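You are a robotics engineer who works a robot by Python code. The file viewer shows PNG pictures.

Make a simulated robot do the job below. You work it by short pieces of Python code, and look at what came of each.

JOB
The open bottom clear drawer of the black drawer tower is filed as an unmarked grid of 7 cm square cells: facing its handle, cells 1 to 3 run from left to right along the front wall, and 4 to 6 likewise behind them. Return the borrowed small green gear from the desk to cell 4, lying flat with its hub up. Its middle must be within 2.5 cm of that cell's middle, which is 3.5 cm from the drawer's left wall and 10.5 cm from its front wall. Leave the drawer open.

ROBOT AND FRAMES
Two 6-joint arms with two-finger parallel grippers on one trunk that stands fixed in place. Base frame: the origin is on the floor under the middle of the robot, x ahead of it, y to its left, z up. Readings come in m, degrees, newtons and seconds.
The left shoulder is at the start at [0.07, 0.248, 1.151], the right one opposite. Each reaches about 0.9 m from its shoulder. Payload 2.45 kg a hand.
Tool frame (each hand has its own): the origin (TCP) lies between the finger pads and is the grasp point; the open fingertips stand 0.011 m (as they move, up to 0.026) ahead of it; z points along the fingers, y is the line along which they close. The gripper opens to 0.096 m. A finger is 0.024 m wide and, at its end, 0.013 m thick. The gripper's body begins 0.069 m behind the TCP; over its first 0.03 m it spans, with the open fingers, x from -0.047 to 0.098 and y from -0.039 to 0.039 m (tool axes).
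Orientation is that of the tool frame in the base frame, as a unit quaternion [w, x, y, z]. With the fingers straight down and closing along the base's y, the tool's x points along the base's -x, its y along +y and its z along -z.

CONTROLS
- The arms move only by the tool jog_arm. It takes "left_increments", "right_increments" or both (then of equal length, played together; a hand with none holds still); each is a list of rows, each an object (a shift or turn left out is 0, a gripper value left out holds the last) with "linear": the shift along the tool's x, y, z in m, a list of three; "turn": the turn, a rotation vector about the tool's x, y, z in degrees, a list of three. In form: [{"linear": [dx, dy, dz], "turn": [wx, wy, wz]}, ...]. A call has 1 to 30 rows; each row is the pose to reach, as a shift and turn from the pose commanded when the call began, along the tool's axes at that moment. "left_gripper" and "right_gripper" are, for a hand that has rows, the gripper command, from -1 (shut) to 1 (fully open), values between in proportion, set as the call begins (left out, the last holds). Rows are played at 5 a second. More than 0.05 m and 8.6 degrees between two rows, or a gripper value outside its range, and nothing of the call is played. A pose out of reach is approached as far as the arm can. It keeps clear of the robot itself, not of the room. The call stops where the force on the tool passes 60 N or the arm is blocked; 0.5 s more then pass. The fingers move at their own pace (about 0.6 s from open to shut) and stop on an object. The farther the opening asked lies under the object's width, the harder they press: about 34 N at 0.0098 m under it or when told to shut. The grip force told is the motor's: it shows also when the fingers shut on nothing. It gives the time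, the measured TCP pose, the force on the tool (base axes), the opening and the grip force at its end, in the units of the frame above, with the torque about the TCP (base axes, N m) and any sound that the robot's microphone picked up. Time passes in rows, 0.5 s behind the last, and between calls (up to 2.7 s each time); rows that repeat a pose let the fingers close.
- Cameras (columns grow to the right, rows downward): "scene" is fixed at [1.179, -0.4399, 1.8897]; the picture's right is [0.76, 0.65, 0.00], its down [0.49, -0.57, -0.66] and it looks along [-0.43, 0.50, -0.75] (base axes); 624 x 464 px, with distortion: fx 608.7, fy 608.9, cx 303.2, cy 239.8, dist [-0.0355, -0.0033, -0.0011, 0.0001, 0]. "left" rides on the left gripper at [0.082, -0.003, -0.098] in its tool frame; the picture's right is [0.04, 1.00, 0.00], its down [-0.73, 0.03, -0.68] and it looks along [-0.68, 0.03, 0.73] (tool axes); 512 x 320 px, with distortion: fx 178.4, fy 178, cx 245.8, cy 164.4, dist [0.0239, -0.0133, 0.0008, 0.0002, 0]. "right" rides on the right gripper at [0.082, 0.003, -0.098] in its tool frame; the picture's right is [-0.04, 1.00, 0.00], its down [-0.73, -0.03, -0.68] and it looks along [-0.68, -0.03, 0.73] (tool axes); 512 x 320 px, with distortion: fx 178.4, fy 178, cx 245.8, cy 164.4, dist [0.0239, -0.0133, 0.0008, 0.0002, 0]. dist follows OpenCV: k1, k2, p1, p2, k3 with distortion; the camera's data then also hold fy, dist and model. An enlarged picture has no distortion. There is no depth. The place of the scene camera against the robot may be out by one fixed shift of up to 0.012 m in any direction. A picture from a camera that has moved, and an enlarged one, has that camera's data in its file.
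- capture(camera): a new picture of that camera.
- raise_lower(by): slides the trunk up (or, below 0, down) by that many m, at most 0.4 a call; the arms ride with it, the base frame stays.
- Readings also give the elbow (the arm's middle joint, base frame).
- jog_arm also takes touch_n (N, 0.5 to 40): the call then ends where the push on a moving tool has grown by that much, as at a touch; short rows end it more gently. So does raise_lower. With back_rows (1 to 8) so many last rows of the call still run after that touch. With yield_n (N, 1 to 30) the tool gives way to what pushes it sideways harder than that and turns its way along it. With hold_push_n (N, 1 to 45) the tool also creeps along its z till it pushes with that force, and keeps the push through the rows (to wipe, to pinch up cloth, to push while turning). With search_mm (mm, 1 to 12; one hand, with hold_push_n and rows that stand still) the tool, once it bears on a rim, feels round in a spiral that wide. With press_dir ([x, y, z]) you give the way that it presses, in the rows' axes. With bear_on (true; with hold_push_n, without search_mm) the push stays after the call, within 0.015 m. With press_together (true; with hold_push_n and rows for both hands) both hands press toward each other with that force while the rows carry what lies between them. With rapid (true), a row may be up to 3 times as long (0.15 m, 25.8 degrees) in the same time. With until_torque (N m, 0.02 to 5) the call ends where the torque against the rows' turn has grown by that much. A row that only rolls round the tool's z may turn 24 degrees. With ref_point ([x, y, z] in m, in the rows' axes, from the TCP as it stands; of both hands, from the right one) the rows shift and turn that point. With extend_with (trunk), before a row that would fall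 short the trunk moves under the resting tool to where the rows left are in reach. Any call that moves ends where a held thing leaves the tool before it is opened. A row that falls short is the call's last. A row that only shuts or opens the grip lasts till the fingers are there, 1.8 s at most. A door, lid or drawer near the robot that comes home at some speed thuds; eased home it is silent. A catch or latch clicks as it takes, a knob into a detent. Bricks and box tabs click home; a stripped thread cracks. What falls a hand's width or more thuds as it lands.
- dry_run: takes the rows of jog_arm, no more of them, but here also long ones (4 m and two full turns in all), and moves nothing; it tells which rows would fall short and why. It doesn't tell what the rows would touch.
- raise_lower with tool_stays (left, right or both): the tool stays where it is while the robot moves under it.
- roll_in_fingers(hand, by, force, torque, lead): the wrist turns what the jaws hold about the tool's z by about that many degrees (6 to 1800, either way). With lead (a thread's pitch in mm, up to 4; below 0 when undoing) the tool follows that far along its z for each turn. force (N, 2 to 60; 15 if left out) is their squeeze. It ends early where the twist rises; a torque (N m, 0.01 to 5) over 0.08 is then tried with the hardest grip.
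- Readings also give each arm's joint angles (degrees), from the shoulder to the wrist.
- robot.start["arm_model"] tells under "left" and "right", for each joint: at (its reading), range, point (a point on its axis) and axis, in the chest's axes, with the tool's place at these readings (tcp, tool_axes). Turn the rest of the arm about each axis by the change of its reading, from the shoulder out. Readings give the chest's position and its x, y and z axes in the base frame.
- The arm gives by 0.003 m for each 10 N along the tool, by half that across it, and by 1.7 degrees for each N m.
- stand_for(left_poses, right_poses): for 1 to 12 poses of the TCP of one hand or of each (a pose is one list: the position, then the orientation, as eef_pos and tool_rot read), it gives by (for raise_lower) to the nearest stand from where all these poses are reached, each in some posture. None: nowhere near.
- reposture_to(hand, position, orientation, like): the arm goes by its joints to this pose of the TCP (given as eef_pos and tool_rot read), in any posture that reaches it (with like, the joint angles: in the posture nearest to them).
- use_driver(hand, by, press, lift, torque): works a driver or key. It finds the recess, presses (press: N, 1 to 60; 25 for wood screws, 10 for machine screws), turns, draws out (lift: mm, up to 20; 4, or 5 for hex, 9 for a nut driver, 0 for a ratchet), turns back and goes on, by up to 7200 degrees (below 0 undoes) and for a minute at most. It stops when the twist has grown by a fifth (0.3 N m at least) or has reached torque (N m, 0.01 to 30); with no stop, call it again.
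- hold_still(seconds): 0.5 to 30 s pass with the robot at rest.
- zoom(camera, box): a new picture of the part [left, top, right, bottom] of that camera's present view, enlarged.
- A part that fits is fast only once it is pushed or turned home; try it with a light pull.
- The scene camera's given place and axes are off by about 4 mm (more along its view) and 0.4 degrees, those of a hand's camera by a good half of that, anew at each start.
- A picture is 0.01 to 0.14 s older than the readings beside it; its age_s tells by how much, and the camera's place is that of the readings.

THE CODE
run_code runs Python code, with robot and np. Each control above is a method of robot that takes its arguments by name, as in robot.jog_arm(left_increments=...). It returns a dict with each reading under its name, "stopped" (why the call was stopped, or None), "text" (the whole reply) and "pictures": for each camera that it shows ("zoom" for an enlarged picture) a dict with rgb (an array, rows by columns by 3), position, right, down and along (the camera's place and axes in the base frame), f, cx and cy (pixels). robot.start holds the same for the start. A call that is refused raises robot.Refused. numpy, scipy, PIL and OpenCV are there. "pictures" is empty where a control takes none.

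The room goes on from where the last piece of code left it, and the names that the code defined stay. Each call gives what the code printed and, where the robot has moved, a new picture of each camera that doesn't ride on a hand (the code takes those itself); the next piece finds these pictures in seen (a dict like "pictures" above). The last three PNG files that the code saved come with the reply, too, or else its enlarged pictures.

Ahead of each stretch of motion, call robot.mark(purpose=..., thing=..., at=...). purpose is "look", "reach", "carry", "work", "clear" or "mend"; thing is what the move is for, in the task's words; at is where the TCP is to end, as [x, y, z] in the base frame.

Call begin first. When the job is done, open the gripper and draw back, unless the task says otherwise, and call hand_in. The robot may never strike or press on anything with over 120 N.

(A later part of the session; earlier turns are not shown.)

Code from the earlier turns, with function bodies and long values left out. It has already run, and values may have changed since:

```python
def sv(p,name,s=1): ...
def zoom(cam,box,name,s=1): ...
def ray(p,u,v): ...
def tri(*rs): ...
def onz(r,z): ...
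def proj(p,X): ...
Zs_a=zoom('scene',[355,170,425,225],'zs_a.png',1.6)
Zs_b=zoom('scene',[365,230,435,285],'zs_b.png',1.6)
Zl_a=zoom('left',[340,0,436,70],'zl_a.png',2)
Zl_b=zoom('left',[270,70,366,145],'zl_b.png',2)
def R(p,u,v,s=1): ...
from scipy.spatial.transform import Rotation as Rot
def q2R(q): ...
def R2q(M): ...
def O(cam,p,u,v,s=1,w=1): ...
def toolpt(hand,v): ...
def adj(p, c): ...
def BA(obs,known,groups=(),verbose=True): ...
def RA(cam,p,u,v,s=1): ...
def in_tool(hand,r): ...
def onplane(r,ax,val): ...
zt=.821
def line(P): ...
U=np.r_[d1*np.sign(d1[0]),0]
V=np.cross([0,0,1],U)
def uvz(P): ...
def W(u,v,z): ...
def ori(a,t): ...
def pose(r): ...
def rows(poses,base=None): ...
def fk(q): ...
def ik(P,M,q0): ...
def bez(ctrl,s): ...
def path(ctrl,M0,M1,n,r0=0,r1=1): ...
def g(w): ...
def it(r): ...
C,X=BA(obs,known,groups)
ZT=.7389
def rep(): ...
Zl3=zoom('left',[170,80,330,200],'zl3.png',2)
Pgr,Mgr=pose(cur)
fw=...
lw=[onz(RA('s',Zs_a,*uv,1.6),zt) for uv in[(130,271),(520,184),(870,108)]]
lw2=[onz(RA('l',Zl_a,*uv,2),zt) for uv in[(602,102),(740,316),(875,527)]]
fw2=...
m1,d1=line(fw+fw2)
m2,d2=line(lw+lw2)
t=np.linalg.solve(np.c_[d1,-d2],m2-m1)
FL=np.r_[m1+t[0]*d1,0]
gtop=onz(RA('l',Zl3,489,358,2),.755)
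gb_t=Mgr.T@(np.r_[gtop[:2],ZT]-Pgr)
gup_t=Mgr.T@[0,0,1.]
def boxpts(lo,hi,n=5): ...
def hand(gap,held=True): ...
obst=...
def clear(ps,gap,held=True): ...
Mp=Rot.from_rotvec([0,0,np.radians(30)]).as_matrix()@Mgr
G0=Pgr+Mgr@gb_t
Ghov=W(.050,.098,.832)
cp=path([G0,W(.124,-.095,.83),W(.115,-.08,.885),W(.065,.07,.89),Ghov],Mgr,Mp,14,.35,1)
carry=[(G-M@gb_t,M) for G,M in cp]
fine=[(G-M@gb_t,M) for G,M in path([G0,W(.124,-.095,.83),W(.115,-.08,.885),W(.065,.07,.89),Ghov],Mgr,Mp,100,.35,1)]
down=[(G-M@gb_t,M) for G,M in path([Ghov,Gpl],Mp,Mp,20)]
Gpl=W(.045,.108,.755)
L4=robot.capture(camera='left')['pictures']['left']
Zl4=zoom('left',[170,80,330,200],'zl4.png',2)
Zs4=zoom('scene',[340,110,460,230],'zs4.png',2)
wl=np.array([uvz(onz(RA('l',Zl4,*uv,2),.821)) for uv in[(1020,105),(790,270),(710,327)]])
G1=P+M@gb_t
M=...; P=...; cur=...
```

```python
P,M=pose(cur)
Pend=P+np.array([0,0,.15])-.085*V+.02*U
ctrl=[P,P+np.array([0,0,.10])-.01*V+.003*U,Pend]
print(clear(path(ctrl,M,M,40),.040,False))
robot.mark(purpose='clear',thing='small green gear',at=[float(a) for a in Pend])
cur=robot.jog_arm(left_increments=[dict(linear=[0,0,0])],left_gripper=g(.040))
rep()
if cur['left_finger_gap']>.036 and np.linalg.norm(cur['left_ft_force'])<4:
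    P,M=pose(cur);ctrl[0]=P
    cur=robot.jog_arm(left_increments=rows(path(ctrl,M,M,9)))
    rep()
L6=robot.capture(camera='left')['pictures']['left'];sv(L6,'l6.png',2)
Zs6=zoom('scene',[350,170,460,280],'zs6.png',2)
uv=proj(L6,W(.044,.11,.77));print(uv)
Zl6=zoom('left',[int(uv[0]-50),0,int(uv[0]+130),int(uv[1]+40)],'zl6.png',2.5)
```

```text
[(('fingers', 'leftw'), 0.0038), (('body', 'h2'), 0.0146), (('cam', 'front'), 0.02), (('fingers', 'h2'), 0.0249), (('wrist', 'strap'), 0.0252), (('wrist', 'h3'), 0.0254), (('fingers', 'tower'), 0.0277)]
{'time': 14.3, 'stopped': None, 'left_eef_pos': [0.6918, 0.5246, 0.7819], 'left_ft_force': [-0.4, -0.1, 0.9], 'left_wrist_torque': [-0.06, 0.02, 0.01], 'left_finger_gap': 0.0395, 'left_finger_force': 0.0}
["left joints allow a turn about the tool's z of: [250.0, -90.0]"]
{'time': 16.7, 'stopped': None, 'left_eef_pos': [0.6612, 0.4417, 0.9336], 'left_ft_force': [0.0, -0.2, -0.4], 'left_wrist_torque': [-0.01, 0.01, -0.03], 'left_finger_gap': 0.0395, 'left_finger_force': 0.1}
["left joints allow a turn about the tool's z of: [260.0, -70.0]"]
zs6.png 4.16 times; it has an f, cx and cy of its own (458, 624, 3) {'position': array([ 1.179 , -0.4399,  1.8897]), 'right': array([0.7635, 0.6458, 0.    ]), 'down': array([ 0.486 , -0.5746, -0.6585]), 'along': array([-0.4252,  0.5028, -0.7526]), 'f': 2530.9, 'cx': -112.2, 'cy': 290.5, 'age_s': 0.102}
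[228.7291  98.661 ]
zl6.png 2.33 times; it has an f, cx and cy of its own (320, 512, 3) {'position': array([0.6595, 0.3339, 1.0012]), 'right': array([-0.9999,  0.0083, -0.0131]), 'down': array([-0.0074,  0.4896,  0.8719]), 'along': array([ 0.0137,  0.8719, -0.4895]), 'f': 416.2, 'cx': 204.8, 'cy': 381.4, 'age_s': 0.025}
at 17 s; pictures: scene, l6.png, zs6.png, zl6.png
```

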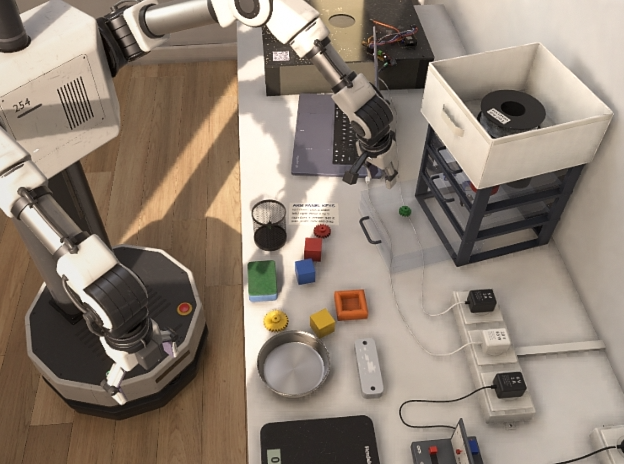

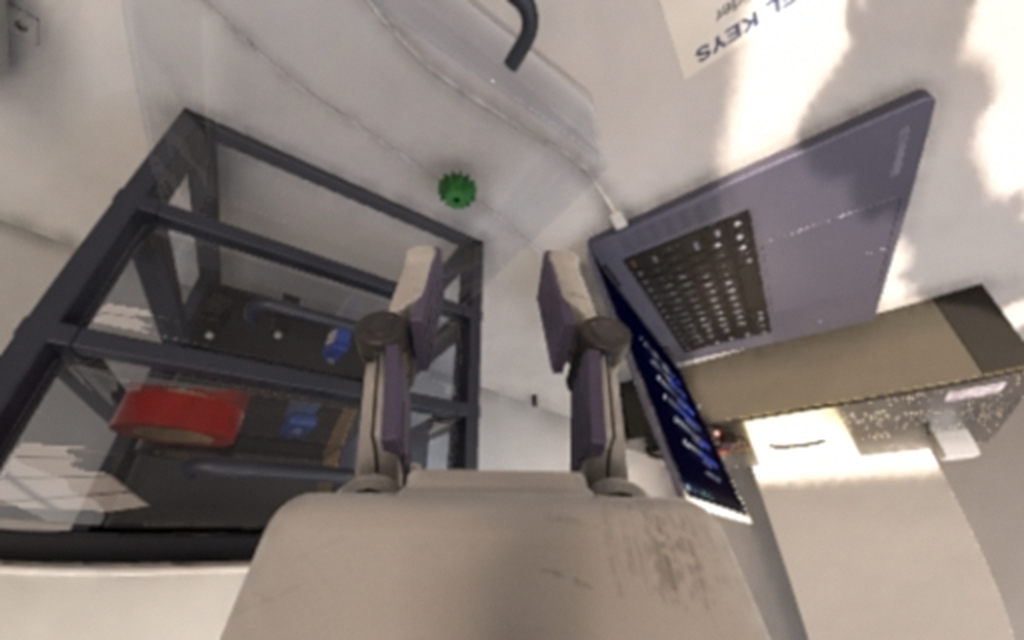

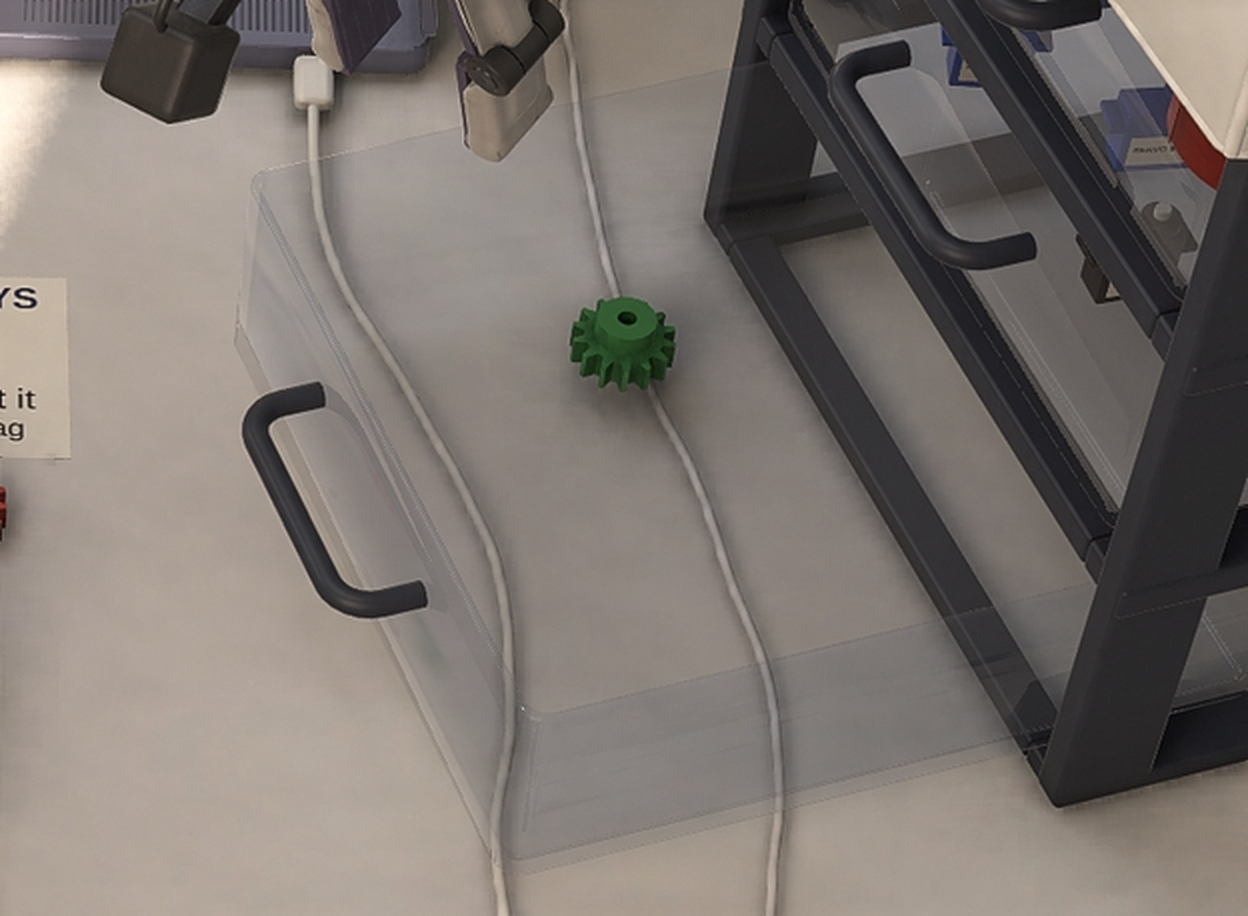

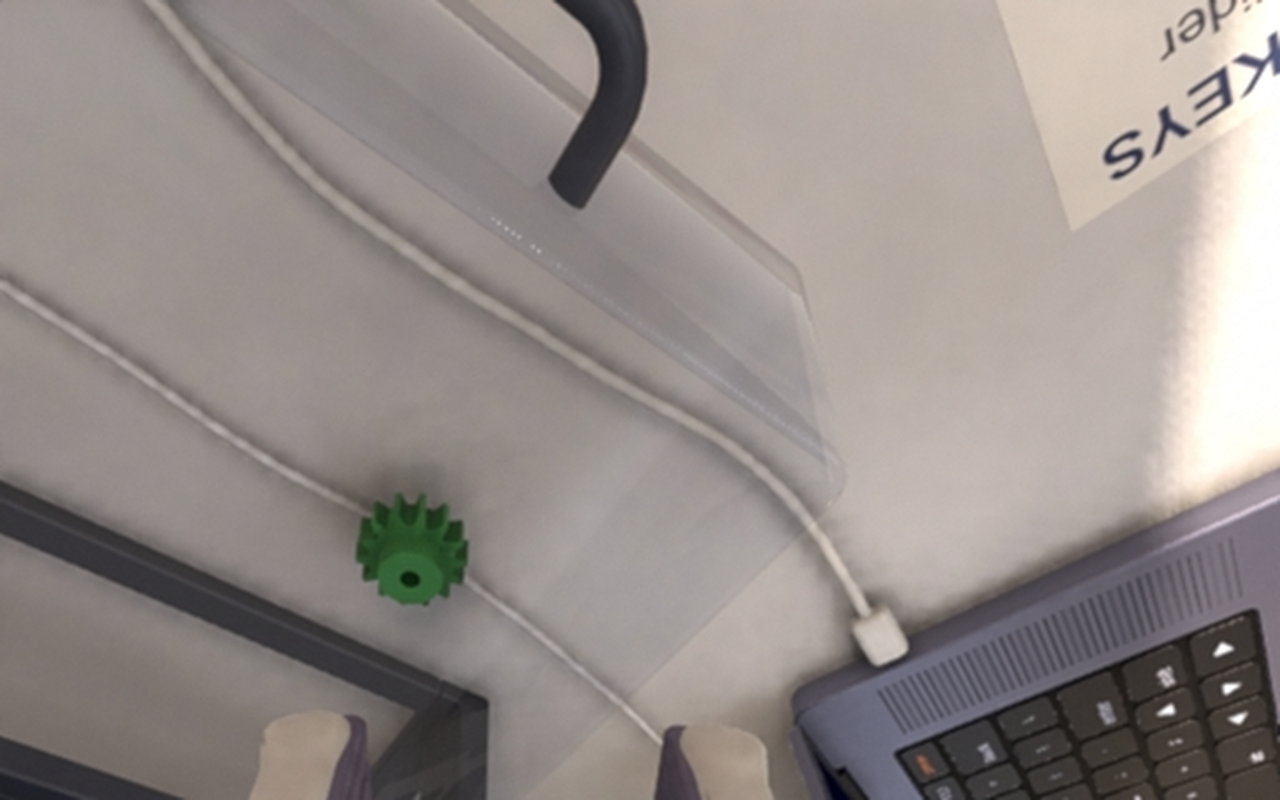

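```python
Gf,e=tri(RA('s',Zs6,627,318,2),RA('l',Zl6,410,579,2.5));print('gear',uvz(Gf),e,uvz(onz(RA('s',Zs6,627,318,2),.7695)))
print('handleL now/before',uvz(onz(RA('s',Zs6,323,394,2),X['handleL'][2])),uvz(X['handleL']))
off=uvz(Gf)[:2]-[.0385,.1085];print('off',off,np.linalg.norm(off))
if np.linalg.norm(off)<.018:
    P,M=pose(cur);Pe=P+np.array([0,0,.04])-.06*V+.01*U
    robot.mark(purpose='clear',thing='small green gear',at=[float(a) for a in Pe])
    cur=robot.jog_arm(left_increments=rows(path([P,Pe],M,M,5)),left_gripper=1)
    rep()
Zs7=zoom('scene',[240,150,500,345],'zs7.png',1.6)
```

```text
gear [0.0443 0.1113 0.769 ] [0.0002, 0.0002] [0.0449 0.1108 0.7695]
handleL now/before [0.0697 0.0002 0.7964] [ 0.0694 -0.0001  0.7964]
off [0.0058 0.0028] 0.006436503558646715
{'time': 18.2, 'stopped': None, 'left_eef_pos': [0.6354, 0.3863, 0.9738], 'left_ft_force': [0.3, -0.4, 0.1], 'left_wrist_torque': [0.0, -0.01, 0.05], 'left_finger_gap': 0.0959, 'left_finger_force': 0.1}
["left joints allow a turn about the tool's z of: [270.0, -70.0]"]
zs7.png 2.34 times; it has an f, cx and cy of its own (458, 624, 3) {'position': array([ 1.179 , -0.4399,  1.8897]), 'right': array([0.7635, 0.6458, 0.    ]), 'down': array([ 0.486 , -0.5746, -0.6585]), 'along': array([-0.4252,  0.5028, -0.7526]), 'f': 1425.2, 'cx': 154.4, 'cy': 210.7, 'age_s': 0.065}
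at 18 s; pictures: scene, zs7.png
```

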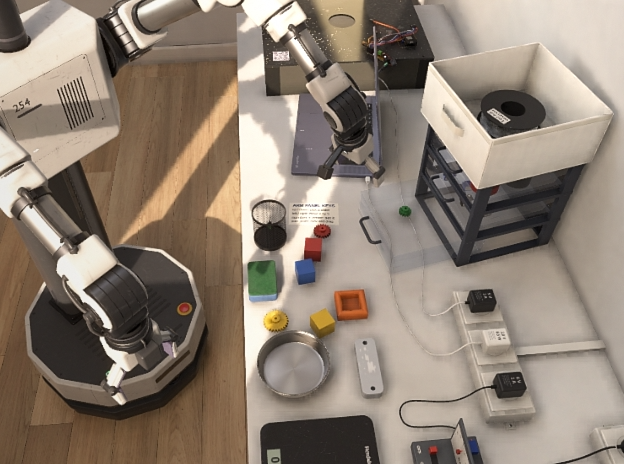

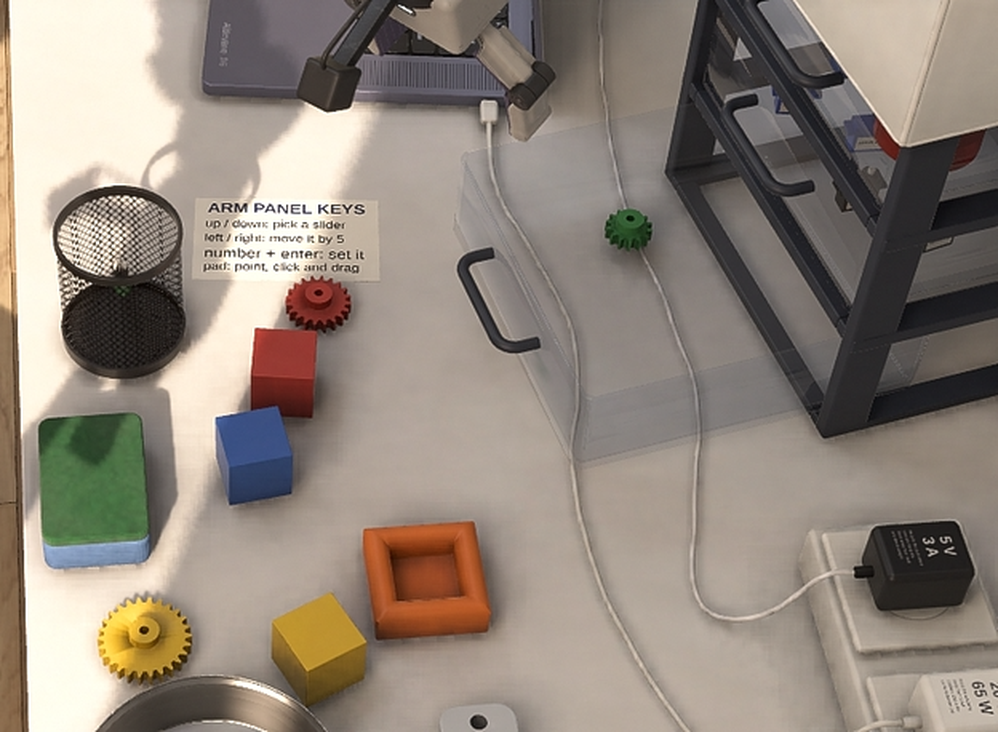

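Request:
hand_in()

```text
Handed in.
```

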